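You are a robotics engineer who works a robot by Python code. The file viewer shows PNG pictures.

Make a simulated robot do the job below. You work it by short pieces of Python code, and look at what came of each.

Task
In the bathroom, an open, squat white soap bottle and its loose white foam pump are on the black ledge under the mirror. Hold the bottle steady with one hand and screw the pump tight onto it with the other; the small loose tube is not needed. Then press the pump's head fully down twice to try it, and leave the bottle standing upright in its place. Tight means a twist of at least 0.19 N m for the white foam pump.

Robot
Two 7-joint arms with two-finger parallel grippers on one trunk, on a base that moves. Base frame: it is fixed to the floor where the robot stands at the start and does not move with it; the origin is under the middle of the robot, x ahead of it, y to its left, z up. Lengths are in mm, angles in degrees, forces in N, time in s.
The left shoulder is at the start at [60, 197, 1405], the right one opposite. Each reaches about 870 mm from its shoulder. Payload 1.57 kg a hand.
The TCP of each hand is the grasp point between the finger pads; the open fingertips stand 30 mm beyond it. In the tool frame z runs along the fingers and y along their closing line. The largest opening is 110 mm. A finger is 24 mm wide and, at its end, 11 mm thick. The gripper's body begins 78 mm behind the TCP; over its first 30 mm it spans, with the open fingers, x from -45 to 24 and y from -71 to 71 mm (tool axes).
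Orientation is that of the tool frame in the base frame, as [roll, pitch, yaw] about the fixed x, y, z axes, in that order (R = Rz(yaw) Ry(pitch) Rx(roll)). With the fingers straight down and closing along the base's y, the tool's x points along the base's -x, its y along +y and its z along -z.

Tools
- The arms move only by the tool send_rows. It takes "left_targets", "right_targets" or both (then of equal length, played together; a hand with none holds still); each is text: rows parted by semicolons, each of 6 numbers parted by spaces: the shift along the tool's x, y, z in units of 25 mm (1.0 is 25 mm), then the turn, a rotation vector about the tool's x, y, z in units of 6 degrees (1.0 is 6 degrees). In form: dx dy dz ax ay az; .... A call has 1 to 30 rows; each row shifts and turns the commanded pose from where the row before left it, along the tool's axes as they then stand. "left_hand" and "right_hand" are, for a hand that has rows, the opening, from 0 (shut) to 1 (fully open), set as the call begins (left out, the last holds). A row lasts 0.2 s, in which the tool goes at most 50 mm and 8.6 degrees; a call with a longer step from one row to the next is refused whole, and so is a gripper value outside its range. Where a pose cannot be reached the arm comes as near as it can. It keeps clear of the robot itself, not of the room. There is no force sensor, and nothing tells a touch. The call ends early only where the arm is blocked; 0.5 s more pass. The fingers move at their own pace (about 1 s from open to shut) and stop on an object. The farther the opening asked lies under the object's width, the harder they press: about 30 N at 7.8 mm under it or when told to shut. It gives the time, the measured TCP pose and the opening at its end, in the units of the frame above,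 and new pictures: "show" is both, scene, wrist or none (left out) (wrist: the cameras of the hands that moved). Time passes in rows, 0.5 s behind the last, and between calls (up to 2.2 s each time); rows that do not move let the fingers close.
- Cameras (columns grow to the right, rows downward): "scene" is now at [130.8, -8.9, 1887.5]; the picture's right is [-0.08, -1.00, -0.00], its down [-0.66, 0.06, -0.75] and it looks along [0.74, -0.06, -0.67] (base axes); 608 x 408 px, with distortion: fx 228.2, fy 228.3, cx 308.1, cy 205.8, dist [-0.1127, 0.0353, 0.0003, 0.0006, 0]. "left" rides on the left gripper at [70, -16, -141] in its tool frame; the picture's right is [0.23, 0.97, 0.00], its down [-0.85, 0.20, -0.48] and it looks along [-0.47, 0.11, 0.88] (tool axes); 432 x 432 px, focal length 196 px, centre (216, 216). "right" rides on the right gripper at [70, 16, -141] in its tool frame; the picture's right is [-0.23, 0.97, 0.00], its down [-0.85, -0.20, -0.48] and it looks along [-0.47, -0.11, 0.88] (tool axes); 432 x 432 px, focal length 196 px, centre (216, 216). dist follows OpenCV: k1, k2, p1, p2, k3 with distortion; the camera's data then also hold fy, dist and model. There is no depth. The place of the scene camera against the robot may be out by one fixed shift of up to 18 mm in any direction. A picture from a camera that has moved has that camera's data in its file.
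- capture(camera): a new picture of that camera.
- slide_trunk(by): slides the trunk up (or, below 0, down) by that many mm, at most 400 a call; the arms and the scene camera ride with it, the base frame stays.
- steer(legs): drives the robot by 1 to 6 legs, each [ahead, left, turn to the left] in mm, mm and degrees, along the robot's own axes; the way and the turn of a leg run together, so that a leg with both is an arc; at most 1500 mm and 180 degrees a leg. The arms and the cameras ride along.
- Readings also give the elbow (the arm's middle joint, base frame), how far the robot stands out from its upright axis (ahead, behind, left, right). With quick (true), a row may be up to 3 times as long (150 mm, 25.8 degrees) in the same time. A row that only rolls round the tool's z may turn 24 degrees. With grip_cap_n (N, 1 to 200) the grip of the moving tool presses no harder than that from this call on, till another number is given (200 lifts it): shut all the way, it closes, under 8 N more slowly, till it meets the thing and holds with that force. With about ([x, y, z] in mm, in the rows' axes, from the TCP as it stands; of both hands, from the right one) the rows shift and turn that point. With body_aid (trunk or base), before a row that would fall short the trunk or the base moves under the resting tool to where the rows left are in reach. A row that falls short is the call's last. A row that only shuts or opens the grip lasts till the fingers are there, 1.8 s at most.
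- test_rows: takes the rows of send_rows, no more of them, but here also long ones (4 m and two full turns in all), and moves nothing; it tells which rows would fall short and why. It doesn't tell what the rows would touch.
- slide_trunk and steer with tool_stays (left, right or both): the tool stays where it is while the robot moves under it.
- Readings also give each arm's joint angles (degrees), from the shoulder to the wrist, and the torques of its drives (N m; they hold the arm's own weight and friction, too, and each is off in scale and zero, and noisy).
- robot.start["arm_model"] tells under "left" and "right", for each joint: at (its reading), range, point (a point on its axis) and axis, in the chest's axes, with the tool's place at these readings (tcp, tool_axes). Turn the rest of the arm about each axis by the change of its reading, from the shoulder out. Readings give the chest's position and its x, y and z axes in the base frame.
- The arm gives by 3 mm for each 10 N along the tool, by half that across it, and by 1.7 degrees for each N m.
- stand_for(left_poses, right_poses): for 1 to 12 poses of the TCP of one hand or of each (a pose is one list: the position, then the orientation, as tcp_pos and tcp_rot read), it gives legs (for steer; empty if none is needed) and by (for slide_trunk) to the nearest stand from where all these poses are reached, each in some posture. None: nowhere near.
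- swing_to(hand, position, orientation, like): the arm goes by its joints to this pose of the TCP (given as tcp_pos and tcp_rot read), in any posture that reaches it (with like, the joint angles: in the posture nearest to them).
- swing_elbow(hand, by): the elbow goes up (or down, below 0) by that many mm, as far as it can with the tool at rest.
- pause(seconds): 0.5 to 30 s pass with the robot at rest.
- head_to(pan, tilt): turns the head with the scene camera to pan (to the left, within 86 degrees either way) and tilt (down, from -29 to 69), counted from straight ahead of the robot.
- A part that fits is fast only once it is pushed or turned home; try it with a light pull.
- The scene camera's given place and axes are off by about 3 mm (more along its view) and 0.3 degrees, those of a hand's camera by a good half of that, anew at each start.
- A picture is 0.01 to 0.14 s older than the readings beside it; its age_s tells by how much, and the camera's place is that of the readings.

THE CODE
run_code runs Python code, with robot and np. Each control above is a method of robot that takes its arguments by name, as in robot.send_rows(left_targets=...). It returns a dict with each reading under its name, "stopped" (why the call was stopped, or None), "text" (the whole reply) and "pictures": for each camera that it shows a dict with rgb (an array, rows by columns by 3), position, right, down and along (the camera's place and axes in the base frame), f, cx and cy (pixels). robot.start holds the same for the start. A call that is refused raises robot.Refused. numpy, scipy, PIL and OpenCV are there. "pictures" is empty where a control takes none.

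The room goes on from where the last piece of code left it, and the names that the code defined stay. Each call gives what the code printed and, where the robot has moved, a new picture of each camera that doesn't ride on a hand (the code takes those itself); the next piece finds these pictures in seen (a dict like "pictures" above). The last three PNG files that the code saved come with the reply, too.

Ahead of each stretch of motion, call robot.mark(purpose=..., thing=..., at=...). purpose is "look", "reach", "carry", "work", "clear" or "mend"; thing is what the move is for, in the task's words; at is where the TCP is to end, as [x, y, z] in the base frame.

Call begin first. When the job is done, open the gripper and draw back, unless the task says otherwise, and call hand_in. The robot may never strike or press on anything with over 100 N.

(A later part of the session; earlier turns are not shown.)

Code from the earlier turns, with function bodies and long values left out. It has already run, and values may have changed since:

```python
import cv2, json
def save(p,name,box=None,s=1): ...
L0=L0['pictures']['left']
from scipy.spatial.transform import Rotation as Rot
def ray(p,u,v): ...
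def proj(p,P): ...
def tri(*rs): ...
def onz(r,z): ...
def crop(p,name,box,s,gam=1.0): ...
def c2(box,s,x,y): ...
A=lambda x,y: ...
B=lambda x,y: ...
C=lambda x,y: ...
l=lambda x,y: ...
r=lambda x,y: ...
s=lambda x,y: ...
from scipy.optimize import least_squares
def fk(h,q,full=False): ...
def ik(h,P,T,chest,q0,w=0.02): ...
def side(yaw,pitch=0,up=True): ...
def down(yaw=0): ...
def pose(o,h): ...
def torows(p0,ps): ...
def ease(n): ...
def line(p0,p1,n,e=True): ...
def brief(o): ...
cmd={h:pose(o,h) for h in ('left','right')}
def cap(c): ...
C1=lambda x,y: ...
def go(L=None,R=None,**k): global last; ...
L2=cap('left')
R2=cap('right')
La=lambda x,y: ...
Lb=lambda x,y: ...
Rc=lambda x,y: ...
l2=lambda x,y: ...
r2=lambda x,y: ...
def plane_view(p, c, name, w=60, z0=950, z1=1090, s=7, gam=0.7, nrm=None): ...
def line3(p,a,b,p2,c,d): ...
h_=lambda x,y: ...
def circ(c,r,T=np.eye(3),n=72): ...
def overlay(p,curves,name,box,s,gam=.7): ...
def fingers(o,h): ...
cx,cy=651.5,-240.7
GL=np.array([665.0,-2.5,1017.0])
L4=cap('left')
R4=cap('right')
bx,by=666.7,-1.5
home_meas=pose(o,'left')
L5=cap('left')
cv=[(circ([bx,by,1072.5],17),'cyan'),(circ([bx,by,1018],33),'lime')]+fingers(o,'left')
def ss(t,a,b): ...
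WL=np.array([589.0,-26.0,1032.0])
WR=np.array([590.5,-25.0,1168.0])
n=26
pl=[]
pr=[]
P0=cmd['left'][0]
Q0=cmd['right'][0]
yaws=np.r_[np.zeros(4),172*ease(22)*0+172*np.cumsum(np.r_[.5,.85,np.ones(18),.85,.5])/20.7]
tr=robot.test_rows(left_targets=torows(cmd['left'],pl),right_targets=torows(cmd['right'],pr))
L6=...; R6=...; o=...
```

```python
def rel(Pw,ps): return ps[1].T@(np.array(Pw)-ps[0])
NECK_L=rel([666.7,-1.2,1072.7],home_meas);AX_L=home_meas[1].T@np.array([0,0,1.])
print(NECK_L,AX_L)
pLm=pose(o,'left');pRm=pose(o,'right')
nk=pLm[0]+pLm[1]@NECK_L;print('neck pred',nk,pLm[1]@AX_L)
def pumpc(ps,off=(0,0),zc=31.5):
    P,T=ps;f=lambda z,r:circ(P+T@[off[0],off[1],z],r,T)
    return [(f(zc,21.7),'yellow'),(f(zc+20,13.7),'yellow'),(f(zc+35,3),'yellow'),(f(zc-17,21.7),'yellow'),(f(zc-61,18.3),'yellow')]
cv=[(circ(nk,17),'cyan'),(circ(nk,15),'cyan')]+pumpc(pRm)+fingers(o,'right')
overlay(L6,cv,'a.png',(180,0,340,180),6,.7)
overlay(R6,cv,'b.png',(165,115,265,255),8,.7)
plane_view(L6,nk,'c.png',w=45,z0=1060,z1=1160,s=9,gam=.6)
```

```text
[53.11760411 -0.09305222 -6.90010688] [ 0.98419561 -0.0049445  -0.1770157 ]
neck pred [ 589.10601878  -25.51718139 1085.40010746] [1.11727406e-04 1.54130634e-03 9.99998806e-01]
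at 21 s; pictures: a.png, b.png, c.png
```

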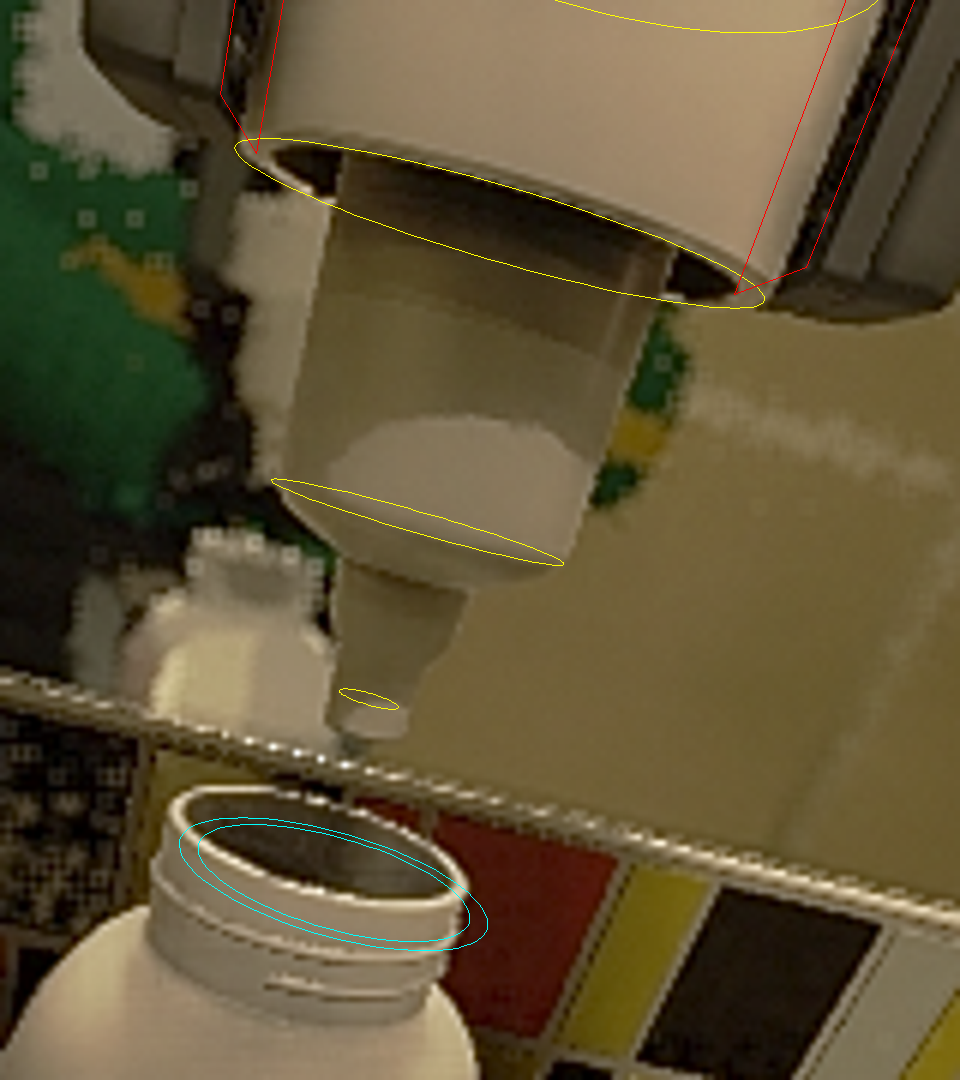

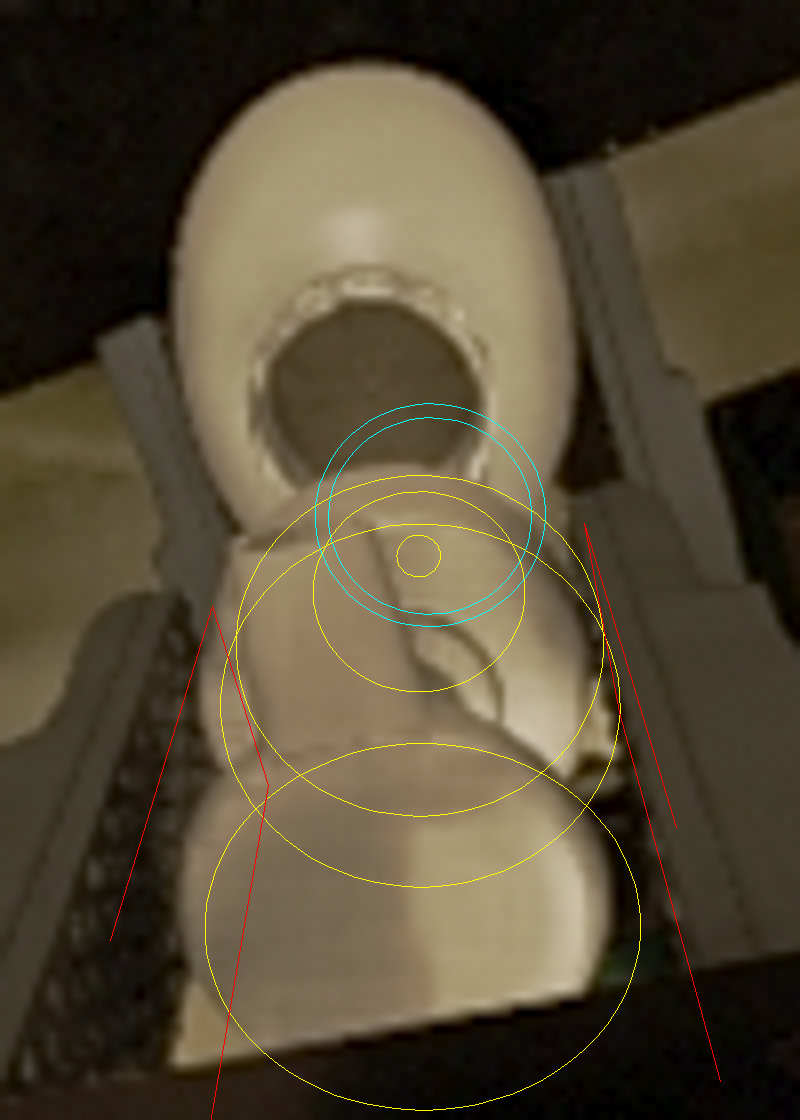

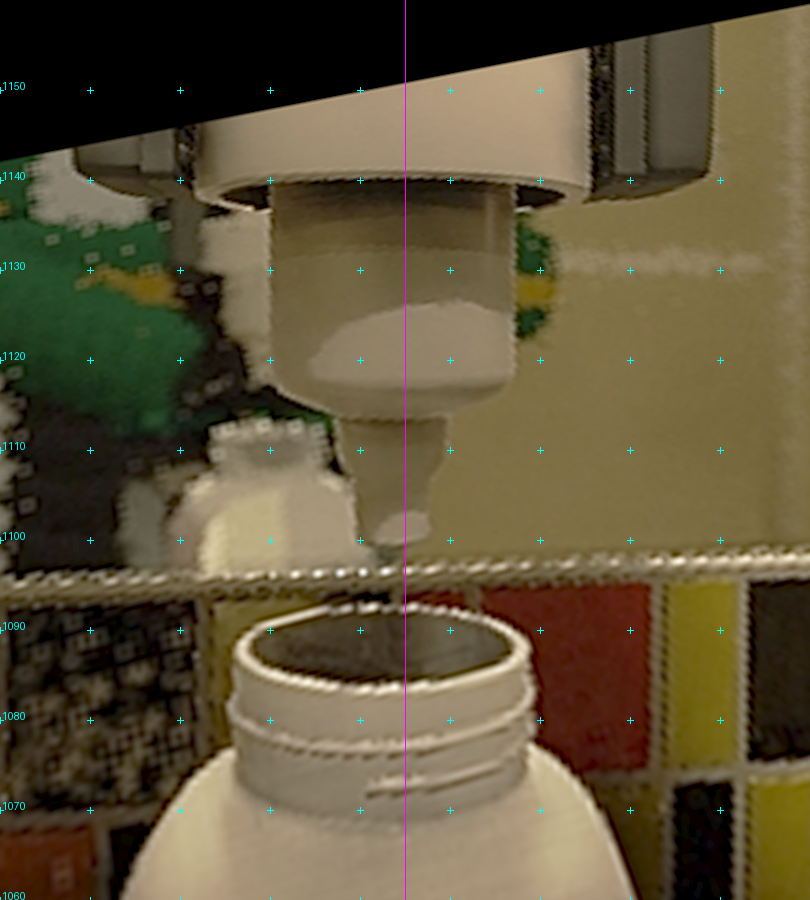

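```python
def shifted(p,du,dv):
    q=dict(p);q['cx']=p['cx']+du;q['cy']=p['cy']+dv;return q
R6c=shifted(R6,-1.8,-2.3)
print(tri(ray(L6,*c2((180,0),6,317,843)),ray(R6c,*c2((165,115),8,372,398))))
# bottle profile (height over base, radius) from the upright picture
prof=np.array([(0,20),(3,24),(10,27.5),(20,30.5),(33,32.7),(46,33.4),(58,33),(68,31.2),(76,28),(82,23.5),(86.5,17),(87,16.8),(100,16.8)])
def bottle(nk,ax,col='cyan',idx=None):
    ax=np.array(ax,float);ax/=np.linalg.norm(ax);e1=np.cross([0,1,0],ax);e1/=np.linalg.norm(e1);T=np.c_[e1,np.cross(ax,e1),ax]
    return [(circ(np.array(nk)+ax*(h-100),r,T),col) for h,r in (prof if idx is None else prof[idx])]
overlay(L5,bottle([666.7,-1.2,1072.7],[0,0,1]),'a.png',(150,110,290,260),6,.7)
nk6=tri(ray(L6,*c2((180,0),6,317,843)),ray(R6c,*c2((165,115),8,372,398)))[0]
cv=bottle(nk6,[0.174,0,.985])
overlay(L6,cv,'b.png',(150,110,290,260),6,.7);overlay(R6c,cv,'c.png',(165,105,265,205),8,.7)
```

```text
(array([ 605.2,  -25.1, 1083.9]), [0.1, 0.1])
at 21 s; pictures: a.png, b.png, c.png
```

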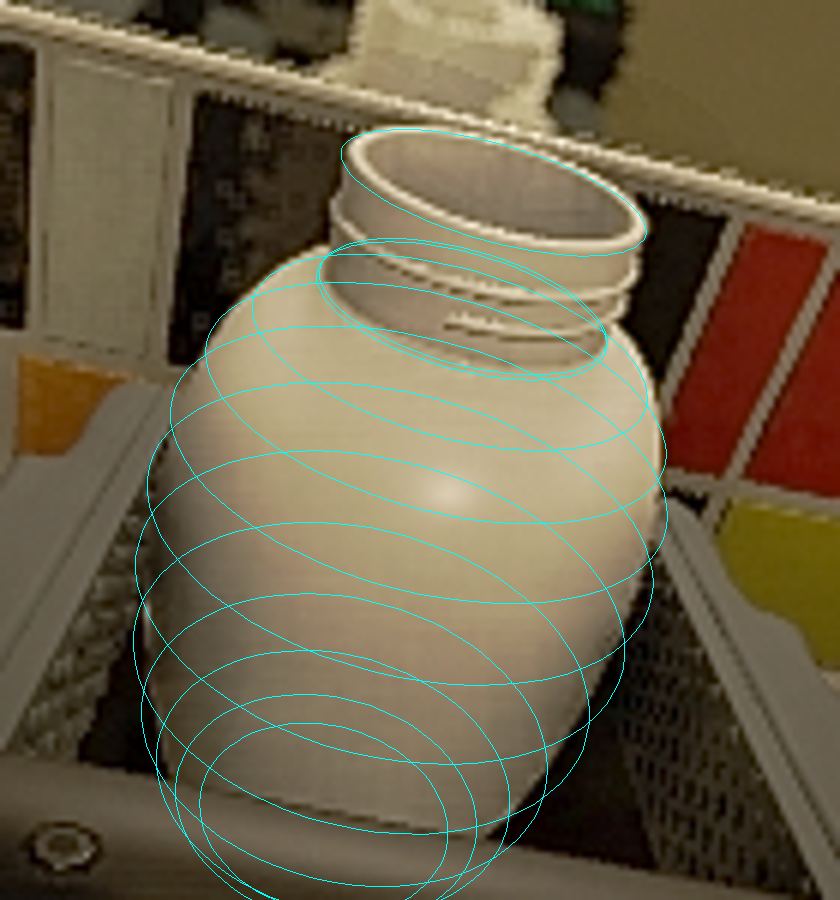

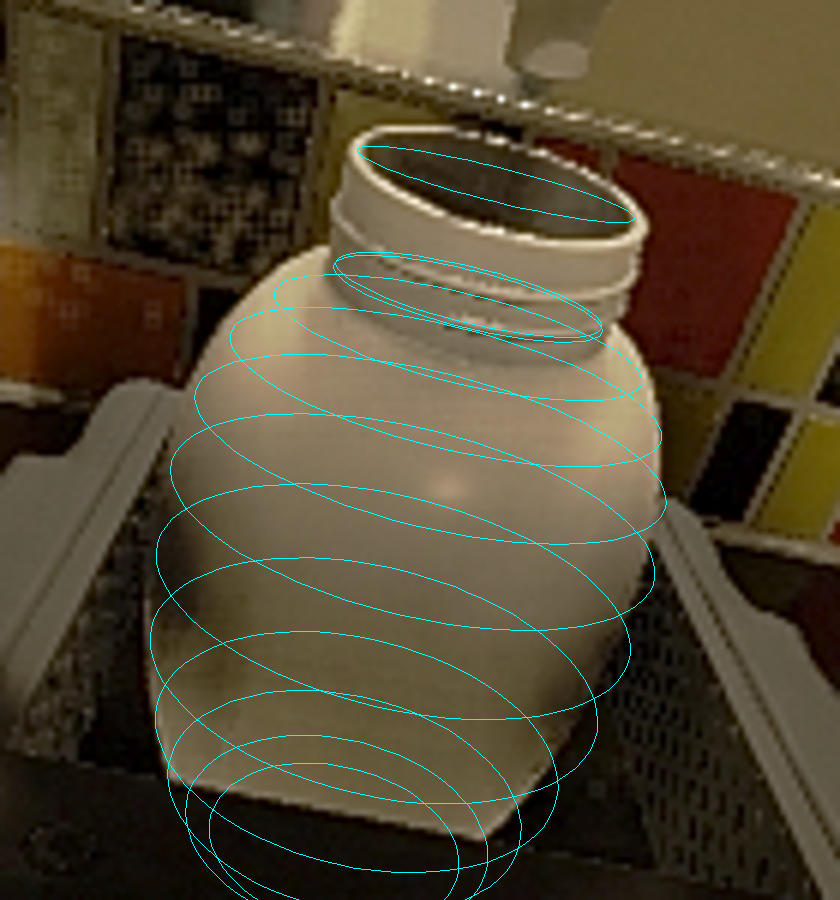

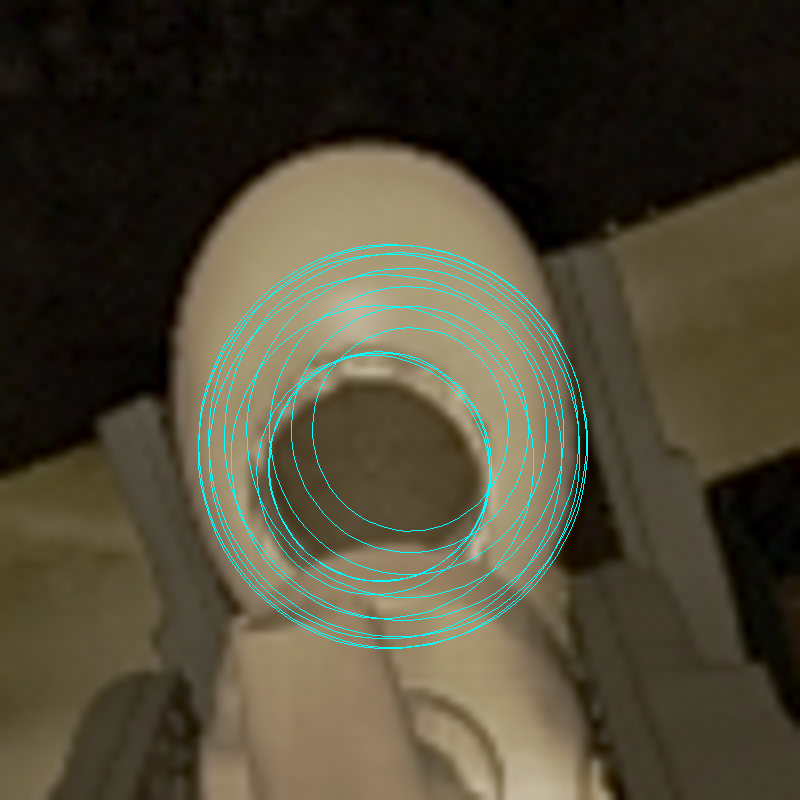

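```python
for nm,p,ps,c in (('L5',L5,home_meas,[70,-16,-141]),('L6',L6,pLm,[70,-16,-141]),('R6',R6,pRm,[70,16,-141])):
    print(nm,p['position'],(ps[0]+ps[1]@c).round(1),p['along'],(ps[1].T@p['along']).round(3),(ps[1].T@(p['position']-ps[0])).round(1),p['age_s'])
c=robot.capture(camera='left');print(c['text'],c['taken'])
L7=c['pictures']['left'];R7=cap('right');print(L7['position'],R7['position'])
print(proj(L5,[666.7,-1.2,1072.7]),proj(L6,nk),proj(L7,nk))
print(o['text'])
```

```text
L5 [ 538.8   19.3 1111.1] [ 538.6   20.8 1113.1] [ 0.7753 -0.146  -0.6145] [-0.466  0.111  0.878] [  68.   -14.5 -140.4] 0.029
L6 [ 463.5   -2.4 1125.7] [ 461.    -3.4 1125.8] [ 0.7757 -0.1465 -0.6139] [-0.465  0.11   0.878] [  70.3  -17.1 -138.6] 0.025
R6 [ 658.7  -49.4 1309.1] [ 657.8  -49.8 1310.1] [-0.4489  0.1742 -0.8764] [-0.466 -0.108  0.878] [  70.8   15.5 -140. ] 0.026
taken 
[ 463.5   -2.4 1125.7] [ 658.7  -49.4 1309.1]
[[232.07668101 140.82789864]] [[235.36552071 146.01622398]] [[235.36552071 146.01622398]]
time: 21.4
left_tcp_pos: [586.5, -25.3, 1031.9]
left_tcp_rot: [-178.9, -79.8, -3.9]
left_opening: 67.3
left_joint angles: [19.9, 103.2, 60.4, 109.5, -12.8, -90.7, 112.4]
left_joint torques: [0.33, -13.67, 7.97, 1.66, -1.57, -0.64, 0.01]
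left_elbow: [351.2, 270.0, 1208.3]
right_tcp_pos: [590.4, -23.9, 1169.3]
right_tcp_rot: [179.9, 0.2, -8.4]
right_opening: 43.5
right_joint angles: [-4.9, 49.1, 25.8, 62.4, -20.2, 72.7, -143.0]
right_joint torques: [-0.31, -18.3, 1.87, -6.4, 0.05, -0.2, 0.07]
right_elbow: [313.1, -159.8, 1474.5]
left joints allow a turn about the tool's z of: [200.0, -40.0]
right joints allow a turn about the tool's z of: [240.0, -40.0]
trunk travel left (down, up): [-790.0, 200.0]
robot x, y, heading: [1.2, -1.7, -0.0]
stands out: [684.0, 289.0, 336.0, 269.0]
chest position: [2.8, 1.0, 1295.0]
chest axes: [[1.0, 0.0, -0.0032], [0.0, 1.0, -0.0002], [0.0032, 0.0002, 1.0]]
head pan, tilt: [-4.7, 41.7]
at 21 s; pictures: none, as the robot has not moved
```

```python
def camT(p,ps,h,dp=(0,0,0),dr=(0,0,0)):
    # camera rebuilt on a tool pose
    P,T=ps;q=dict(p);s=-1 if h=='left' else 1
    al=np.array([-0.4657,-s*0.1095,0.878]);al/=np.linalg.norm(al)
    rt=np.array([-s*0.229,0.9735,0]);rt-=al*(rt@al);rt/=np.linalg.norm(rt);dn=np.cross(al,rt)
    D=Rot.from_rotvec(np.radians(dr)).as_matrix()
    q['position']=P+T@(np.array([70,s*16,-141.])+dp);q['along']=T@D@al;q['right']=T@D@rt;q['down']=T@D@dn
    return q
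print(pRm[1].T@R6['right'],pRm[1].T@R6['down'],pLm[1].T@L6['right'])
R6t=shifted(camT(R6,pRm,'right'),-1.8,-2.3)
def fingers2(o,h):
    P,T=pose(o,h);w=o[h+'_opening']/2
    return [(P+np.array([[12,s*w,-40],[12,s*w,30],[12,s*(w+11),30],[12,s*(w+11),0]])@T.T,'red') for s in (-1,1)]
cv=bottle(nk,[0,0,1],idx=[0,3,5,7,12])+fingers2(o,'left')+fingers2(o,'right')+[(np.array([[604,-150,972],[606,100,972.]]),'lime'),(np.array([[652,84.3,974],[675.4,45.7,974.]]),'lime')]
overlay(R6t,cv,'a.png',(120,100,320,260),5,.6)
S6=seen['scene'] if 'scene' in seen else cap('scene')
crop(cap('scene'),'b.png',(265,225,345,325),10,.7)
```

```text
[-2.25710535e-01  9.74223798e-01  1.88208304e-04] [-0.85529425 -0.19809931 -0.47896386] [ 0.22660409  0.97405853 -0.00219504]
at 21 s; pictures: a.png, b.png
```

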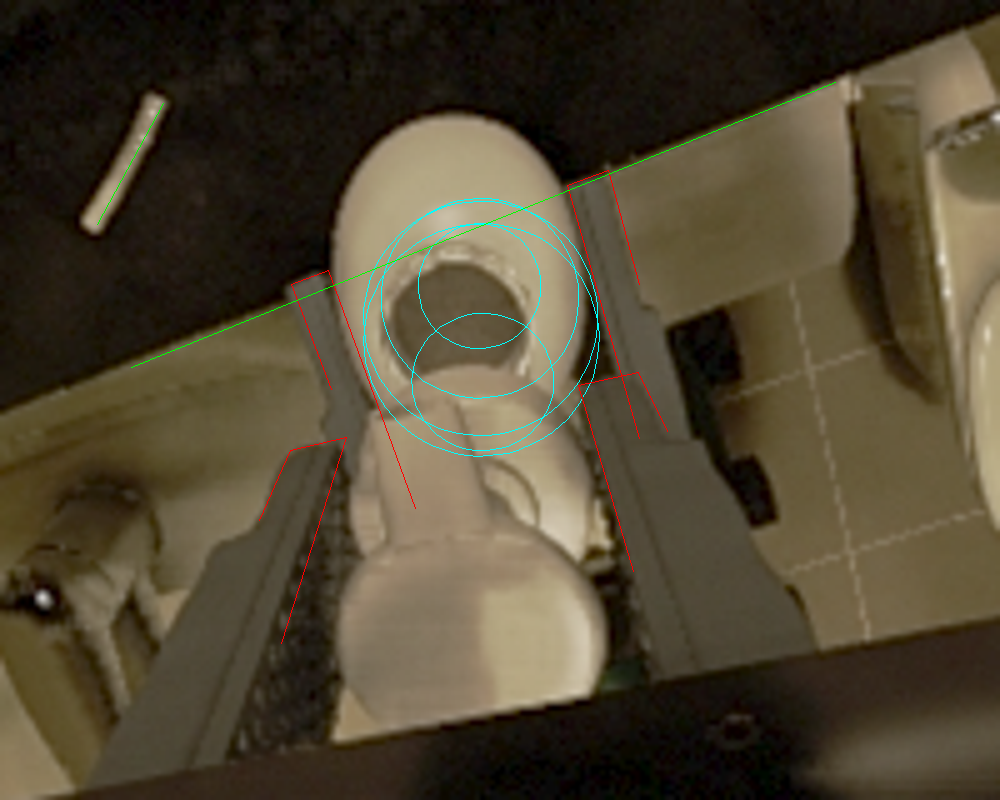

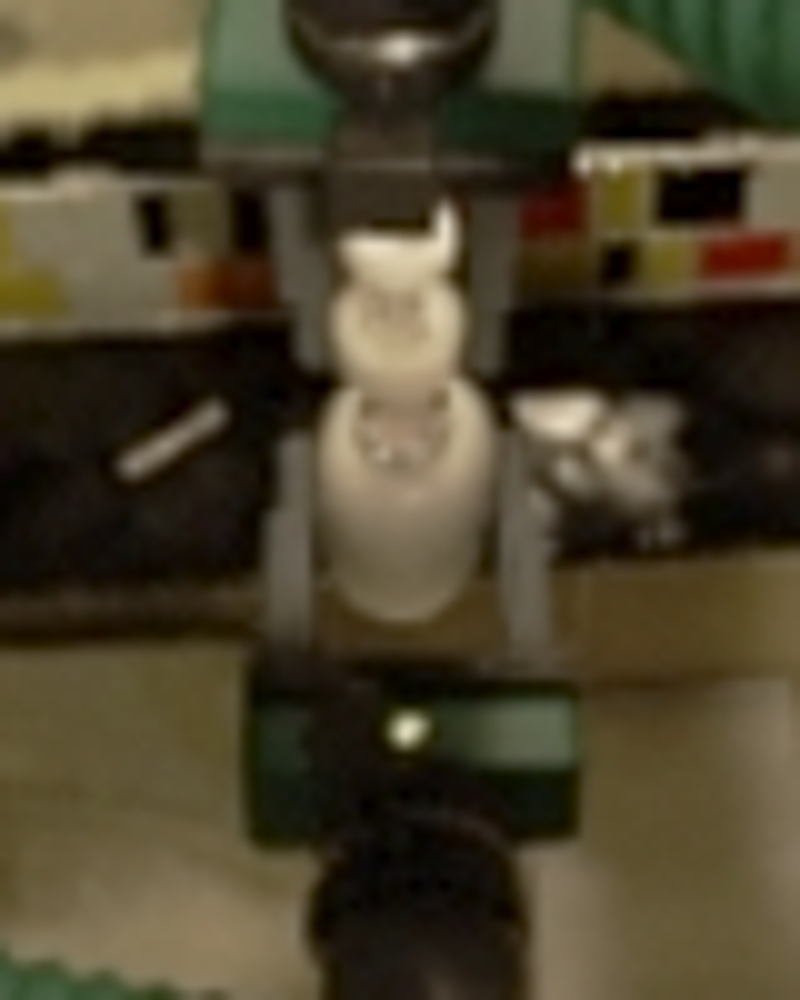

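```python
cv=bottle([666.7,-1.2,1072.7],[0,0,1],idx=[0,2,4,5,7,9,11,12])
overlay(shifted(R2,-1.5,-1.8),cv,'a.png',(350,110,432,215),9,.7)
overlay(L0,cv,'b.png',(120,185,185,245),12,.7)
crop(R7,'c.png',(170,110,260,200),10,.8)
```

```text
at 21 s; pictures: a.png, b.png, c.png
```

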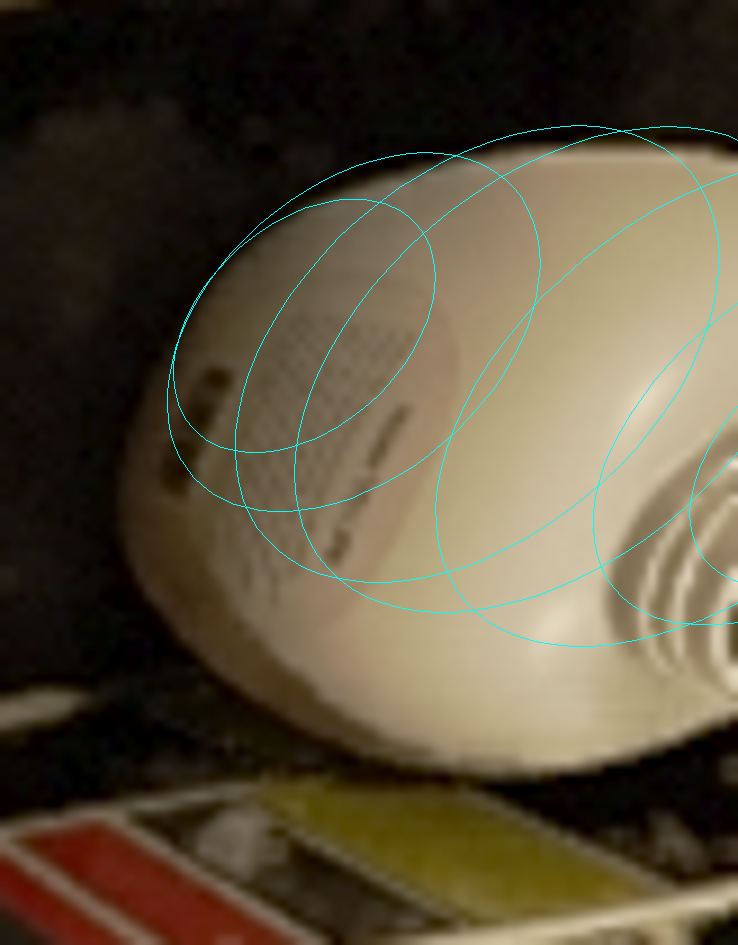

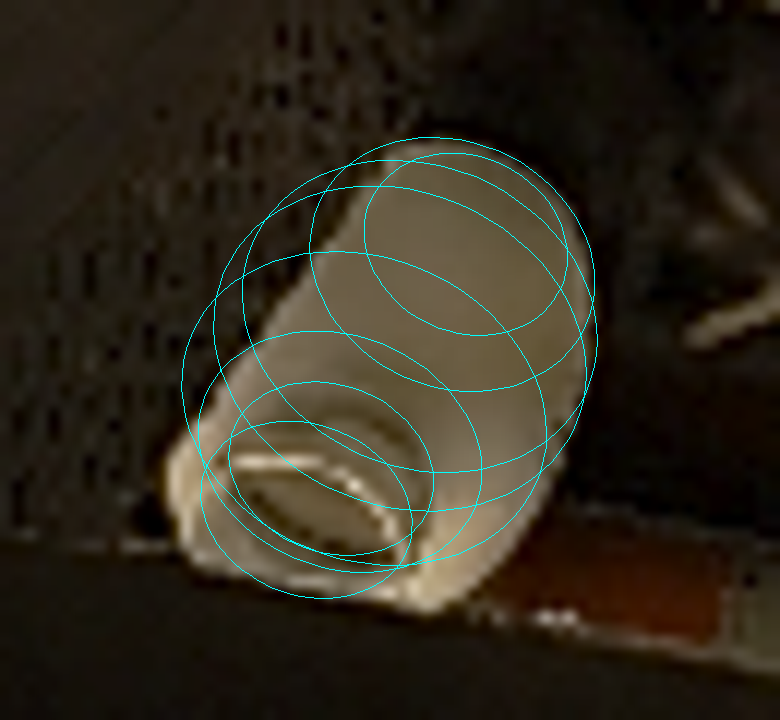

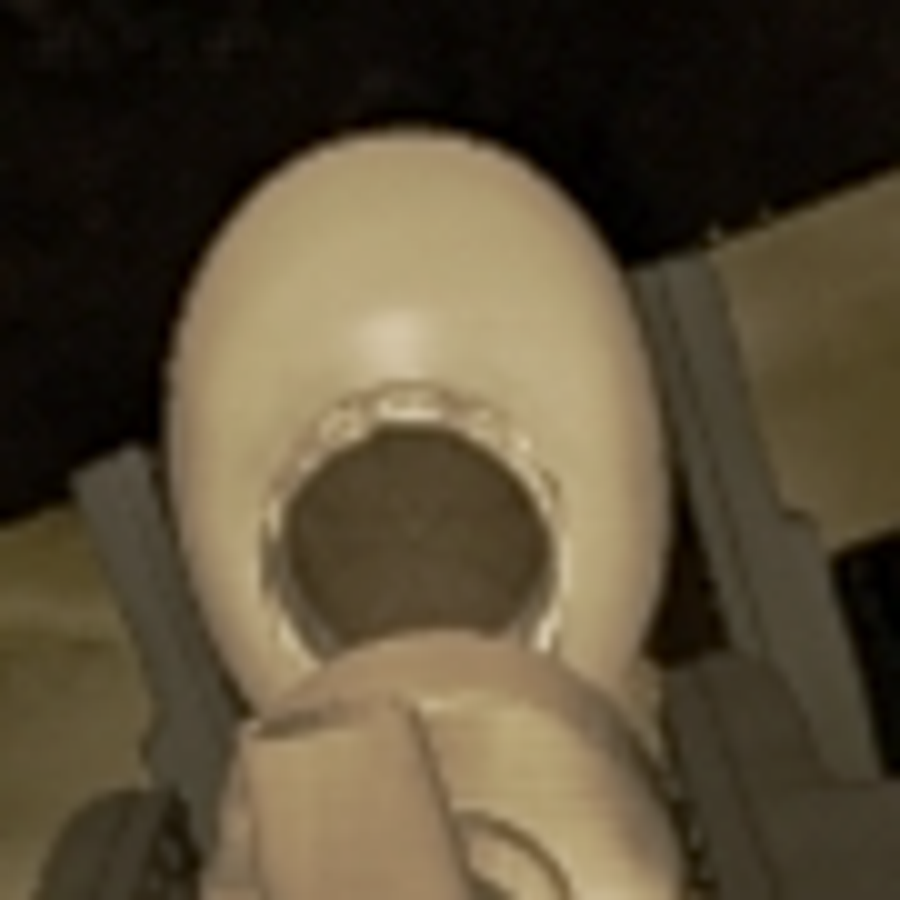

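```python
def avg(c,n=6):
    ps=[cap(c) for _ in range(n)];q=dict(ps[0]);q['rgb']=np.mean([np.asarray(p['rgb'],float) for p in ps],0).astype(np.uint8);return q
La6=avg('left');Ra6=avg('right')
Lt=camT(La6,pLm,'left');Rt=camT(Ra6,pRm,'right')
# own-finger check with tool-based cameras
ps=(np.zeros(3),np.eye(3))
f0=[(np.array([[12,s*55,-40],[12,s*55,30],[-12,s*55,30],[-12,s*55,-40.]]),'red') for s in (-1,1)]
overlay(camT(L2,ps,'left'),f0,'a.png',(120,155,320,255),5,.6)
overlay(camT(R2,ps,'right'),f0,'b.png',(120,155,320,255),5,.5)
crop(La6,'c.png',(190,0,330,170),6,.8)
```

```text
at 21 s; pictures: a.png, b.png, c.png
```

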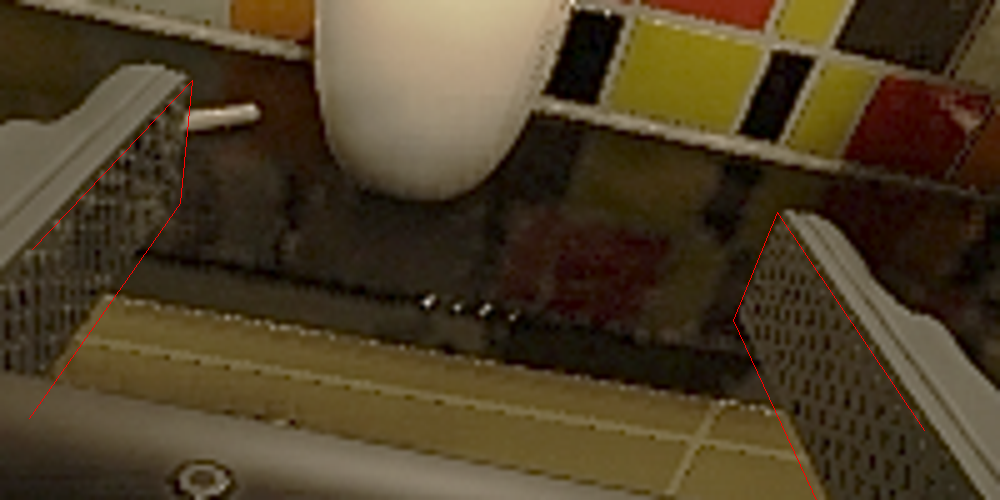

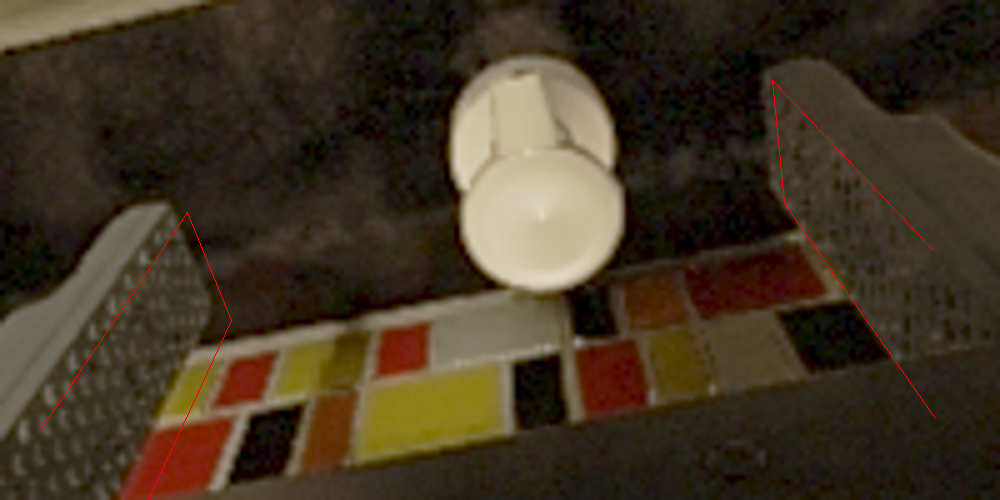

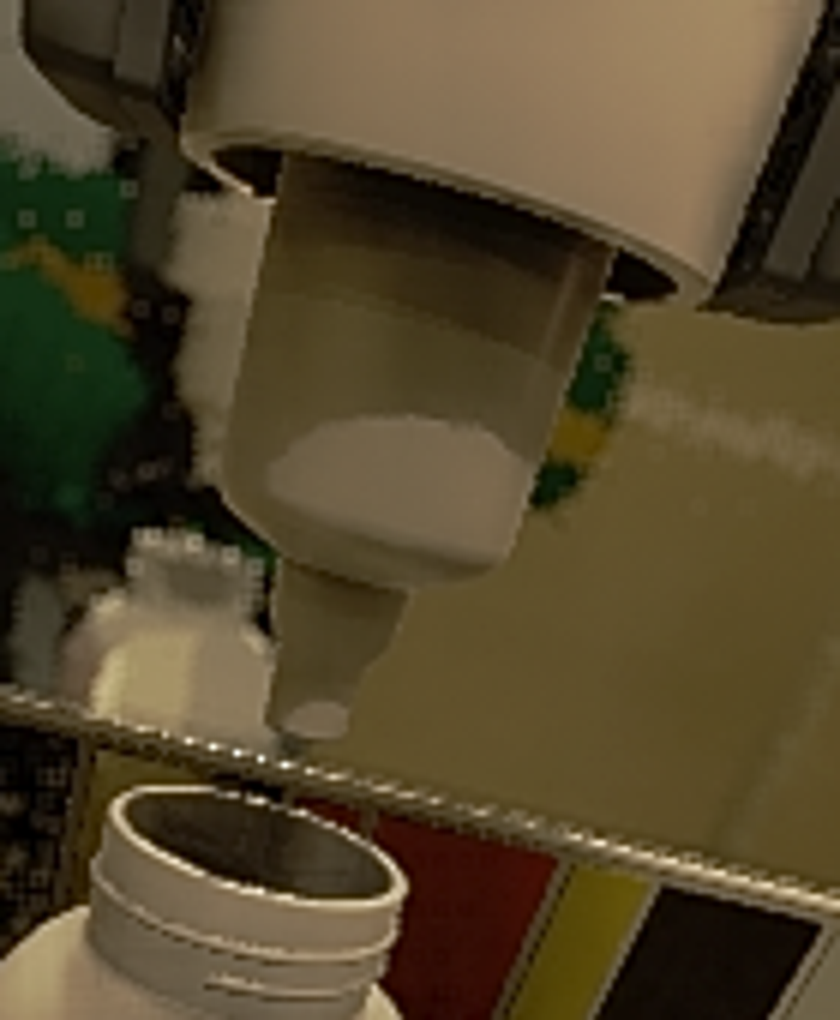

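```python
_c=camT(R2,(np.zeros(3),np.eye(3)),'right')
DPR=_c['right']*2.2+_c['down']*1.45
def camR(p,ps): return shifted(camT(p,ps,'right',dp=DPR),-0.6,-0.4)
def camL(p,ps): return shifted(camT(p,ps,'left'),-0.2,-0.2)
Lt=camL(La6,pLm);Rt=camR(Ra6,pRm)
def edge_pts(p,c,r0,r1,angs,sign,ch=0):
    g=cv2.GaussianBlur(np.asarray(p['rgb'],np.float32).mean(2),(0,0),0.6);out=[]
    rs=np.arange(r0,r1,.1)
    for a in np.radians(angs):
        u=(c[0]+rs*np.cos(a)).astype(np.float32)[None];v=(c[1]+rs*np.sin(a)).astype(np.float32)[None]
        from scipy.ndimage import map_coordinates
        pr_=map_coordinates(g,[v[0],u[0]],order=3);k=np.argmax(sign*np.gradient(pr_));out.append((u[0,k],v[0,k]))
    return np.array(out)
def fitcirc(p,pts,z,r=None):
    Q=np.array([(lambda o,d:o+d*(z-o[2])/d[2])(*ray(p,*q)) for q in pts])[:,:2]
    f=lambda x:np.linalg.norm(Q-x[:2],axis=1)-(x[2] if r is None else r)
    s=least_squares(f,np.r_[Q.mean(0),15],loss='soft_l1',f_scale=.3);return s.x.round(2),np.abs(s.fun).mean().round(2)
pts=edge_pts(Ra6,(211.3,164.5),10,16,np.arange(-200,21,10),1)
for z in (1083,1085): print('neck inner',z,fitcirc(Rt,pts,z))
print('L ray',[onz(ray(Lt,*c2((190,0),6,257,845)),z) for z in (1083,1084,1085)])
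hp=edge_pts(Ra6,(214.5,229),22,31,list(range(-190,-130,6))+list(range(-50,10,6)),-1)
print('head',fitcirc(Rt,hp,pRm[0][2]+30-0.5-0.0))
nk=np.array([604.3,-25.3,1084])
cv=[(circ(nk,17.6),'cyan'),(circ(nk,15.2),'cyan')]+pumpc(pRm)
overlay(Lt,cv,'a.png',(180,0,340,180),6,.7)
overlay(Rt,cv,'b.png',(175,140,255,255),9,.8)
plane_view(Lt,pRm[0],'c.png',w=45,z0=1060,z1=1160,s=9,gam=.6)
```

```text
neck inner 1083 (array([601.89, -24.96,  16.48]), np.float64(0.37))
neck inner 1085 (array([602.36, -25.19,  16.33]), np.float64(0.37))
L ray [array([ 604.7,  -26.5, 1083. ]), array([ 601.4,  -25.9, 1084. ]), array([ 598. ,  -25.4, 1085. ])]
head (array([590.85, -23.8 ,  17.39]), np.float64(0.51))
at 21 s; pictures: a.png, b.png, c.png
```

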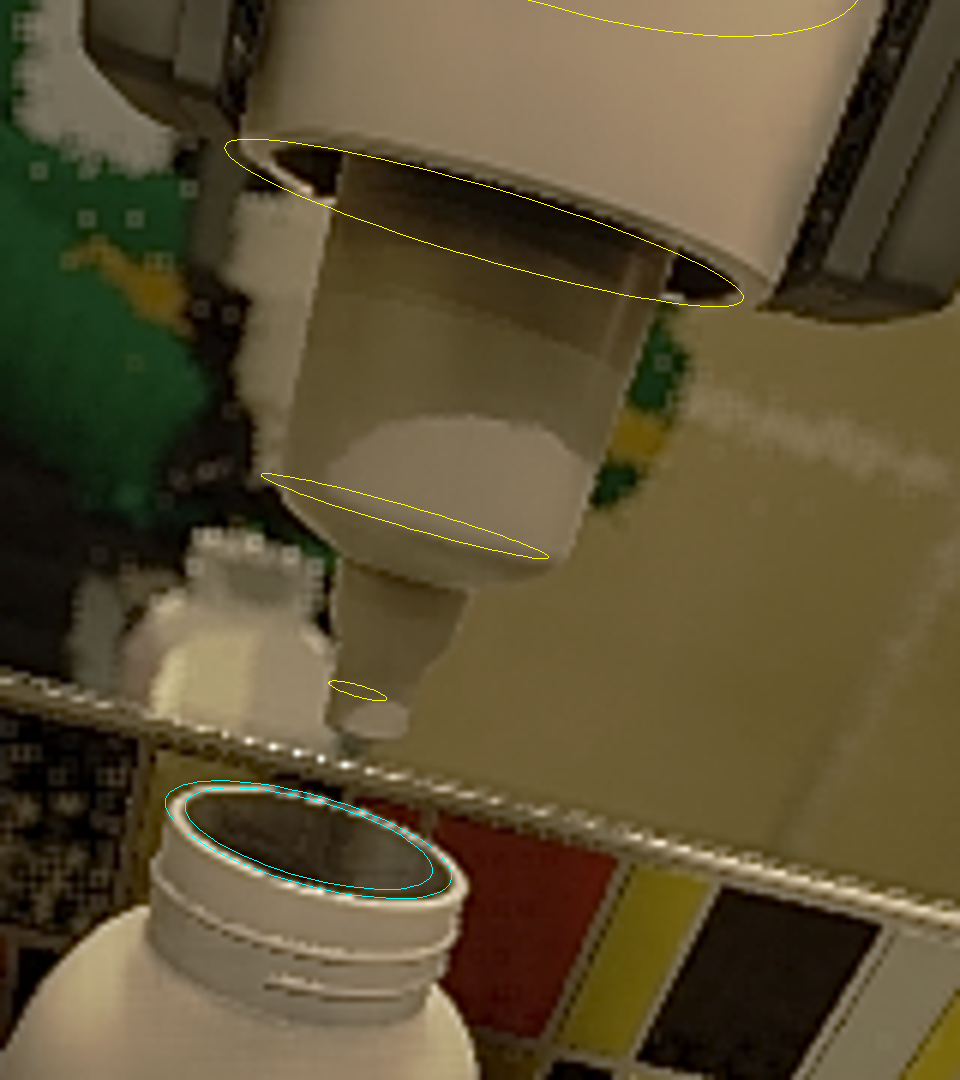

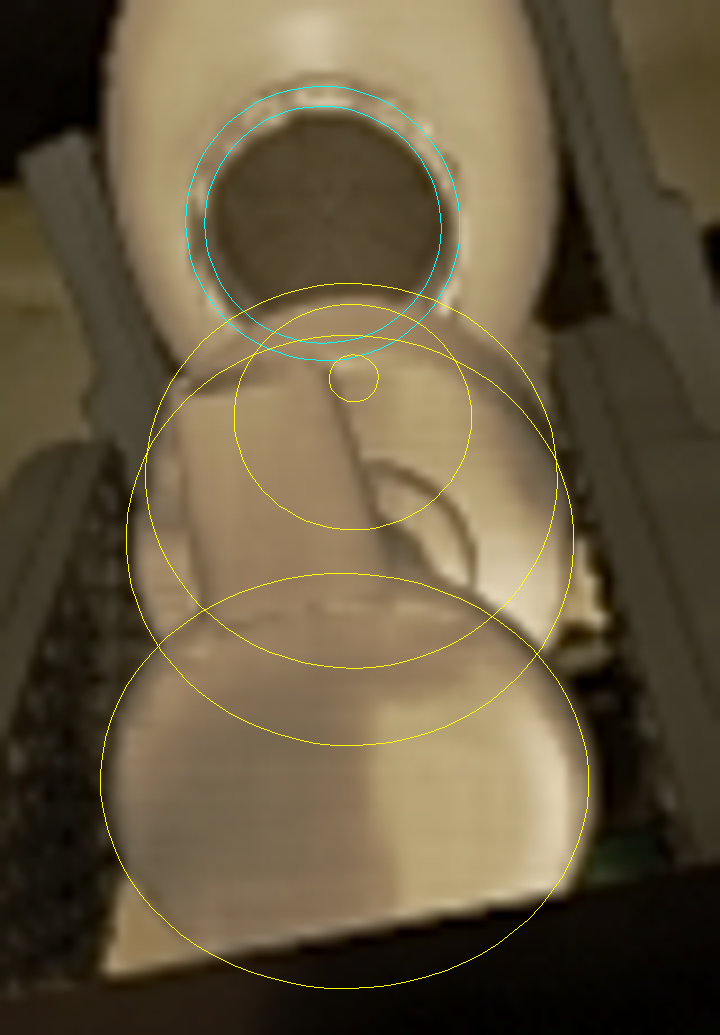

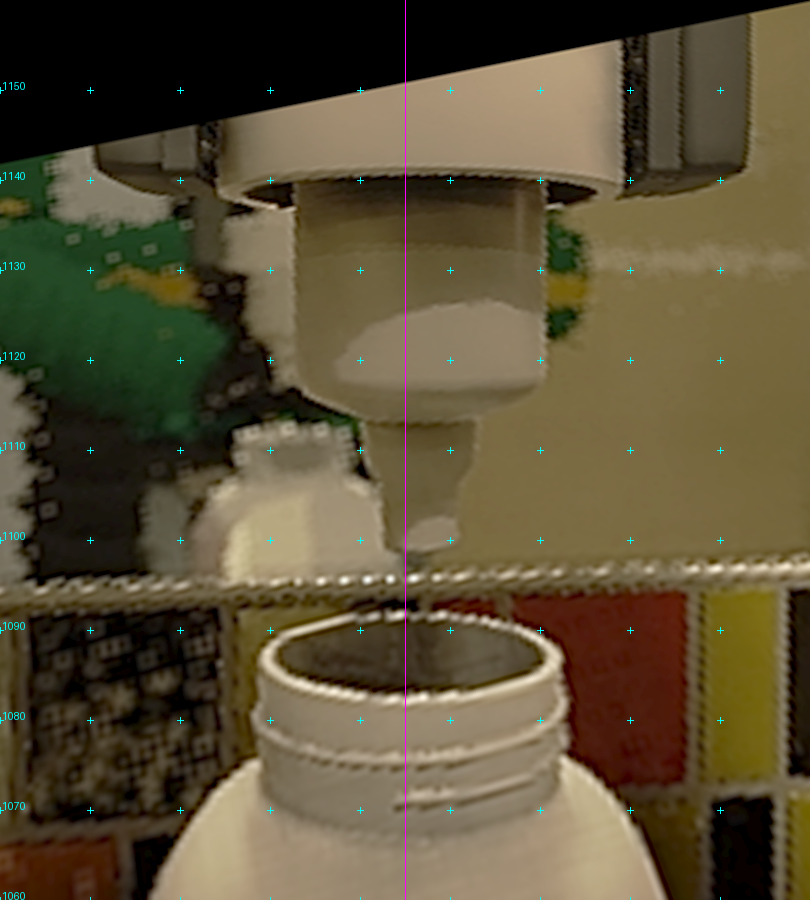

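```python
robot.mark(purpose='carry',thing='white foam pump, into the neck of the soap bottle',at=[590.5,-25,1137])
P0=cmd['left'][0];Q0=cmd['right'][0];n=7
pl=[(P0+np.array([-12.2,.8,0])*ss((i+1)/n,0,.45),cmd['left'][1]) for i in range(n)]
pr=[(Q0+np.array([0,0,-31.])*ss((i+1)/n,0.1,1),cmd['right'][1]) for i in range(n)]
o=go(pl,pr);brief(o)
def look(o,z0=1055,z1=1150,box=(165,125,265,260)):
    pLm=pose(o,'left');pRm=pose(o,'right')
    Lt=camL(avg('left',4),pLm);Rt=camR(avg('right',4),pRm)
    plane_view(Lt,[590,-25.3],'a.png',w=45,z0=z0,z1=z1,s=10,gam=.65)
    crop(Rt,'b.png',box,7,.8)
    return Lt,Rt
Lt,Rt=look(o)
nkp=np.array([589.9,-24.4,1084]);overlay(Rt,[(circ(nkp,16.3),'cyan')]+pumpc(pose(o,'right'),(-.7,0),30.8),'b.png',(165,125,265,260),7,.8)
```

```text
t 23.0 stopped None chest [2.8, 1.0, 1295.0]
  left [574.7, -24.3, 1032.9] [-178.9, -79.8, -3.9] open 67.3 q [20.2, 103.5, 59.8, 111.5, -13.4, -92.7, 112.3] tq [0.47, -13.5, 7.71, 2.03, -1.56, -0.62, 0.02]
  right [589.4, -25.4, 1137.6] [179.8, -0.1, -7.8] open 43.5 q [-4.7, 50.5, 25.3, 65.9, -21.1, 67.7, -142.5] tq [-0.66, -17.96, 1.65, -6.5, -0.04, -0.17, 0.05]
at 23 s; pictures: scene, a.png, b.png
```

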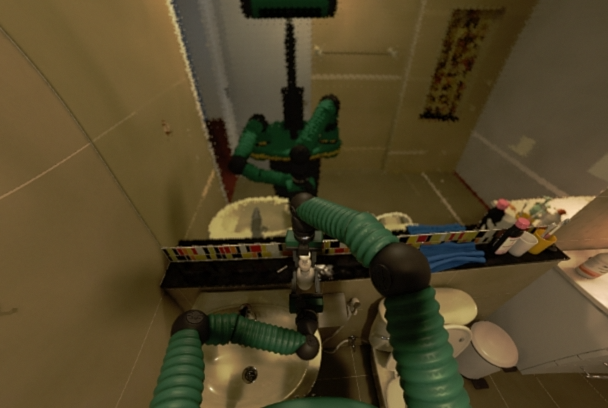

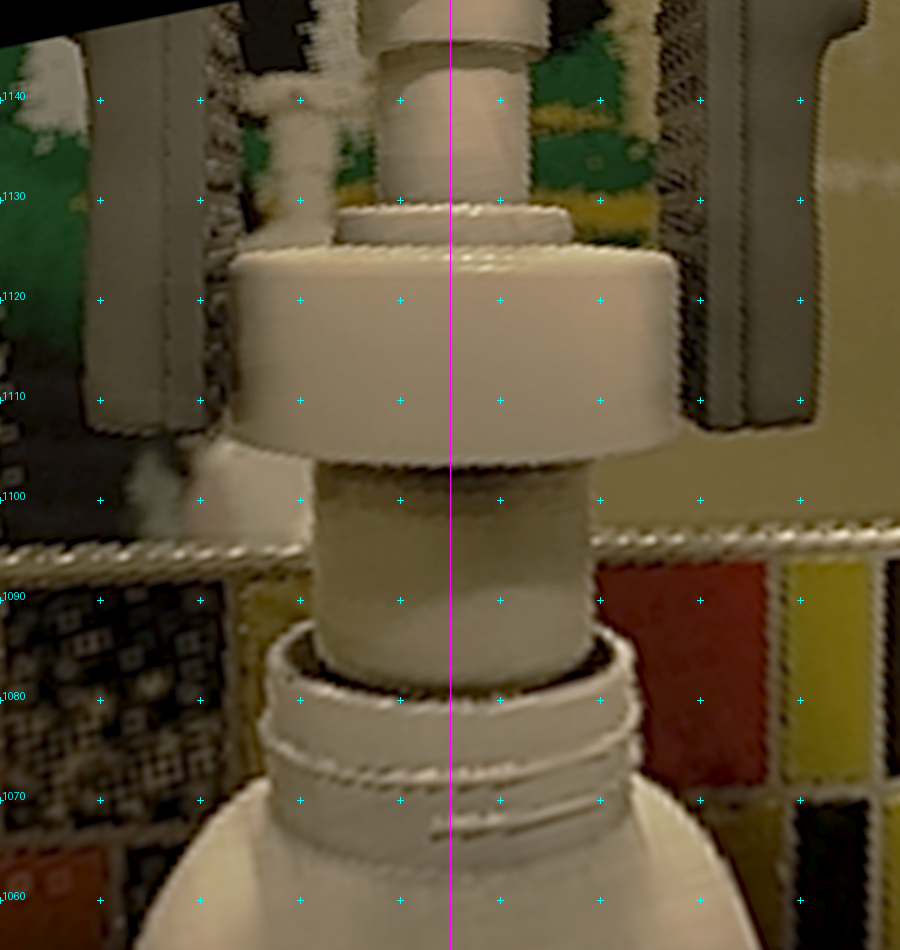

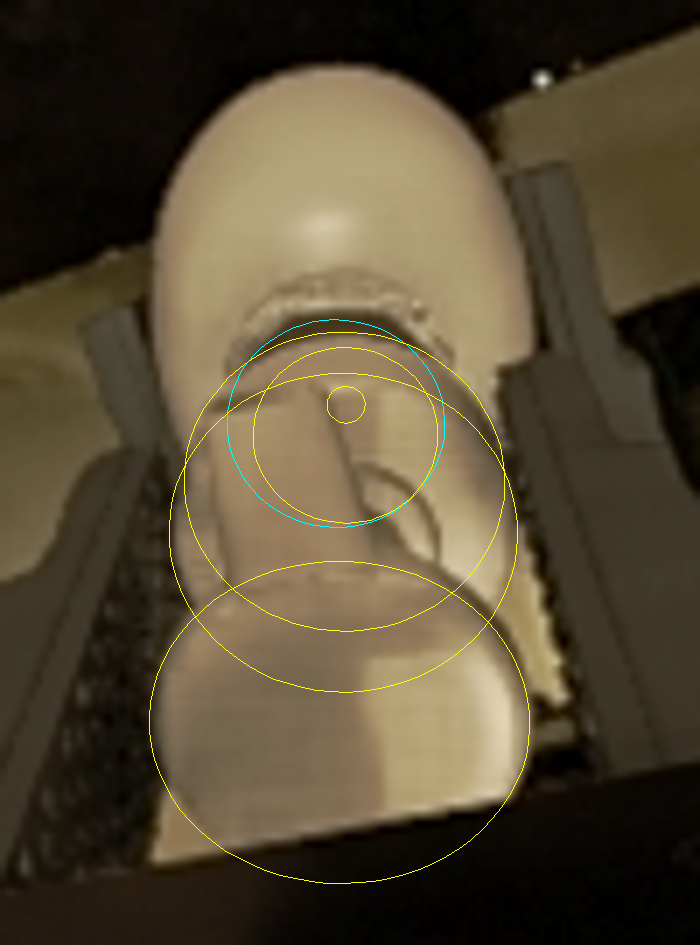

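```python
I0=(np.zeros(3),down(0));Tn=down(0)
def toolcam(p): return camR(p,I0)   # frame: x = -tool x, y = tool y, z up from TCP
def ang_pts(p,cw,r,angs,sign,half=2.2):
    from scipy.ndimage import map_coordinates
    g=np.asarray(p['rgb'],np.float32).mean(2);out=[]
    for a in np.radians(angs):
        rs=np.arange(r-half,r+half,.05);Pw=np.c_[cw[0]+rs*np.cos(a),cw[1]+rs*np.sin(a),0*rs+cw[2]]
        uv=proj(p,Pw);v=map_coordinates(g,[uv[:,1],uv[:,0]],order=3);out.append(Pw[np.argmax(sign*np.gradient(v))])
    return np.array(out)
for nm,p,z,c0 in (('before',Ra6,-85.3,(-12,0)),('now',Rt,-53.3,(-2,0))):
    tc=toolcam(p)
    q=ang_pts(tc,(c0[0],c0[1],z),16.3,np.arange(150,215,8),1);print(nm,'neck',(np.linalg.norm(q[:,:2],axis=1)).round(1),q[:,1].round(0))
    q=ang_pts(tc,(1,0,-30.8),22.1,np.arange(165,200,6),-1);print(nm,'collar',(np.linalg.norm(q[:,:2],axis=1)).round(1))
tc=toolcam(Rt)
overlay(tc,[(circ([-1.5,0,-53.3],16.3),'cyan'),(circ([1,0,-30.8],22.1),'yellow'),(circ([1,0,-13],22.1),'yellow'),(circ([1,0,-10],11.6),'yellow'),(circ([1,0,30],18),'yellow')],'a.png',(180,155,250,255),11,.9)
```

```text
before neck [27.4 28.1 28.6 28.9 29.1 28.2 28.  27.8 27.5] [ 8.  6.  4.  2. -1. -3. -5. -7. -9.]
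before collar [20.5 20.5 20.2 20.3 20.3 20.1]
now neck [18.  17.6 17.5 17.6 17.8 18.  17.4 16.9 18.3] [ 8.  6.  4.  2. -1. -3. -5. -7. -9.]
now collar [20.2 20.1 19.8 19.9 19.8 19.7]
at 23 s; pictures: a.png
```

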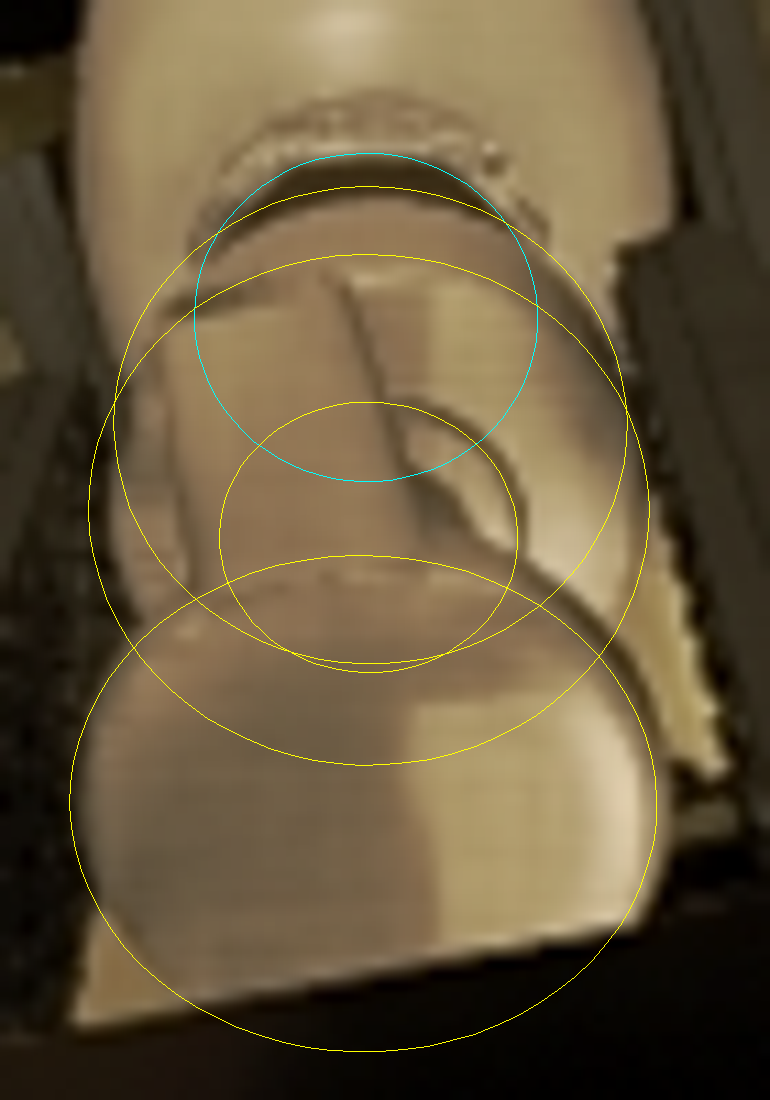

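```python
robot.mark(purpose='carry',thing='white foam pump, onto the thread of the soap bottle',at=[590.5,-25,1110])
P0=cmd['left'][0];Q0=cmd['right'][0];n=7
pl=[(P0+np.array([-2.2,0,0])*ss((i+1)/n,0,.2),cmd['left'][1]) for i in range(n)]
pr=[(Q0+np.array([0,0,-27.])*ss((i+1)/n,0.05,1),cmd['right'][1]) for i in range(n)]
o=go(pl,pr);brief(o);print(cmd['left'][0],cmd['right'][0])
Lt,Rt=look(o,1045,1140)
```

```text
t 24.5 stopped None chest [2.7, 1.0, 1295.0]
  left [573.3, -24.0, 1032.1] [-179.9, -79.7, -3.1] open 67.3 q [20.4, 103.7, 59.6, 111.9, -13.5, -93.0, 112.5] tq [-0.02, -15.23, 10.36, 2.3, -3.0, -0.95, -0.1]
  right [590.8, -24.0, 1112.9] [179.9, -0.1, -7.8] open 43.5 q [-4.8, 52.4, 24.8, 66.8, -21.7, 64.9, -142.1] tq [-1.05, -14.67, 1.64, -5.44, 0.04, -0.4, 0.01]
[ 574.6  -25.2 1032. ] [ 590.5  -25.  1110. ]
at 25 s; pictures: scene, a.png, b.png
```

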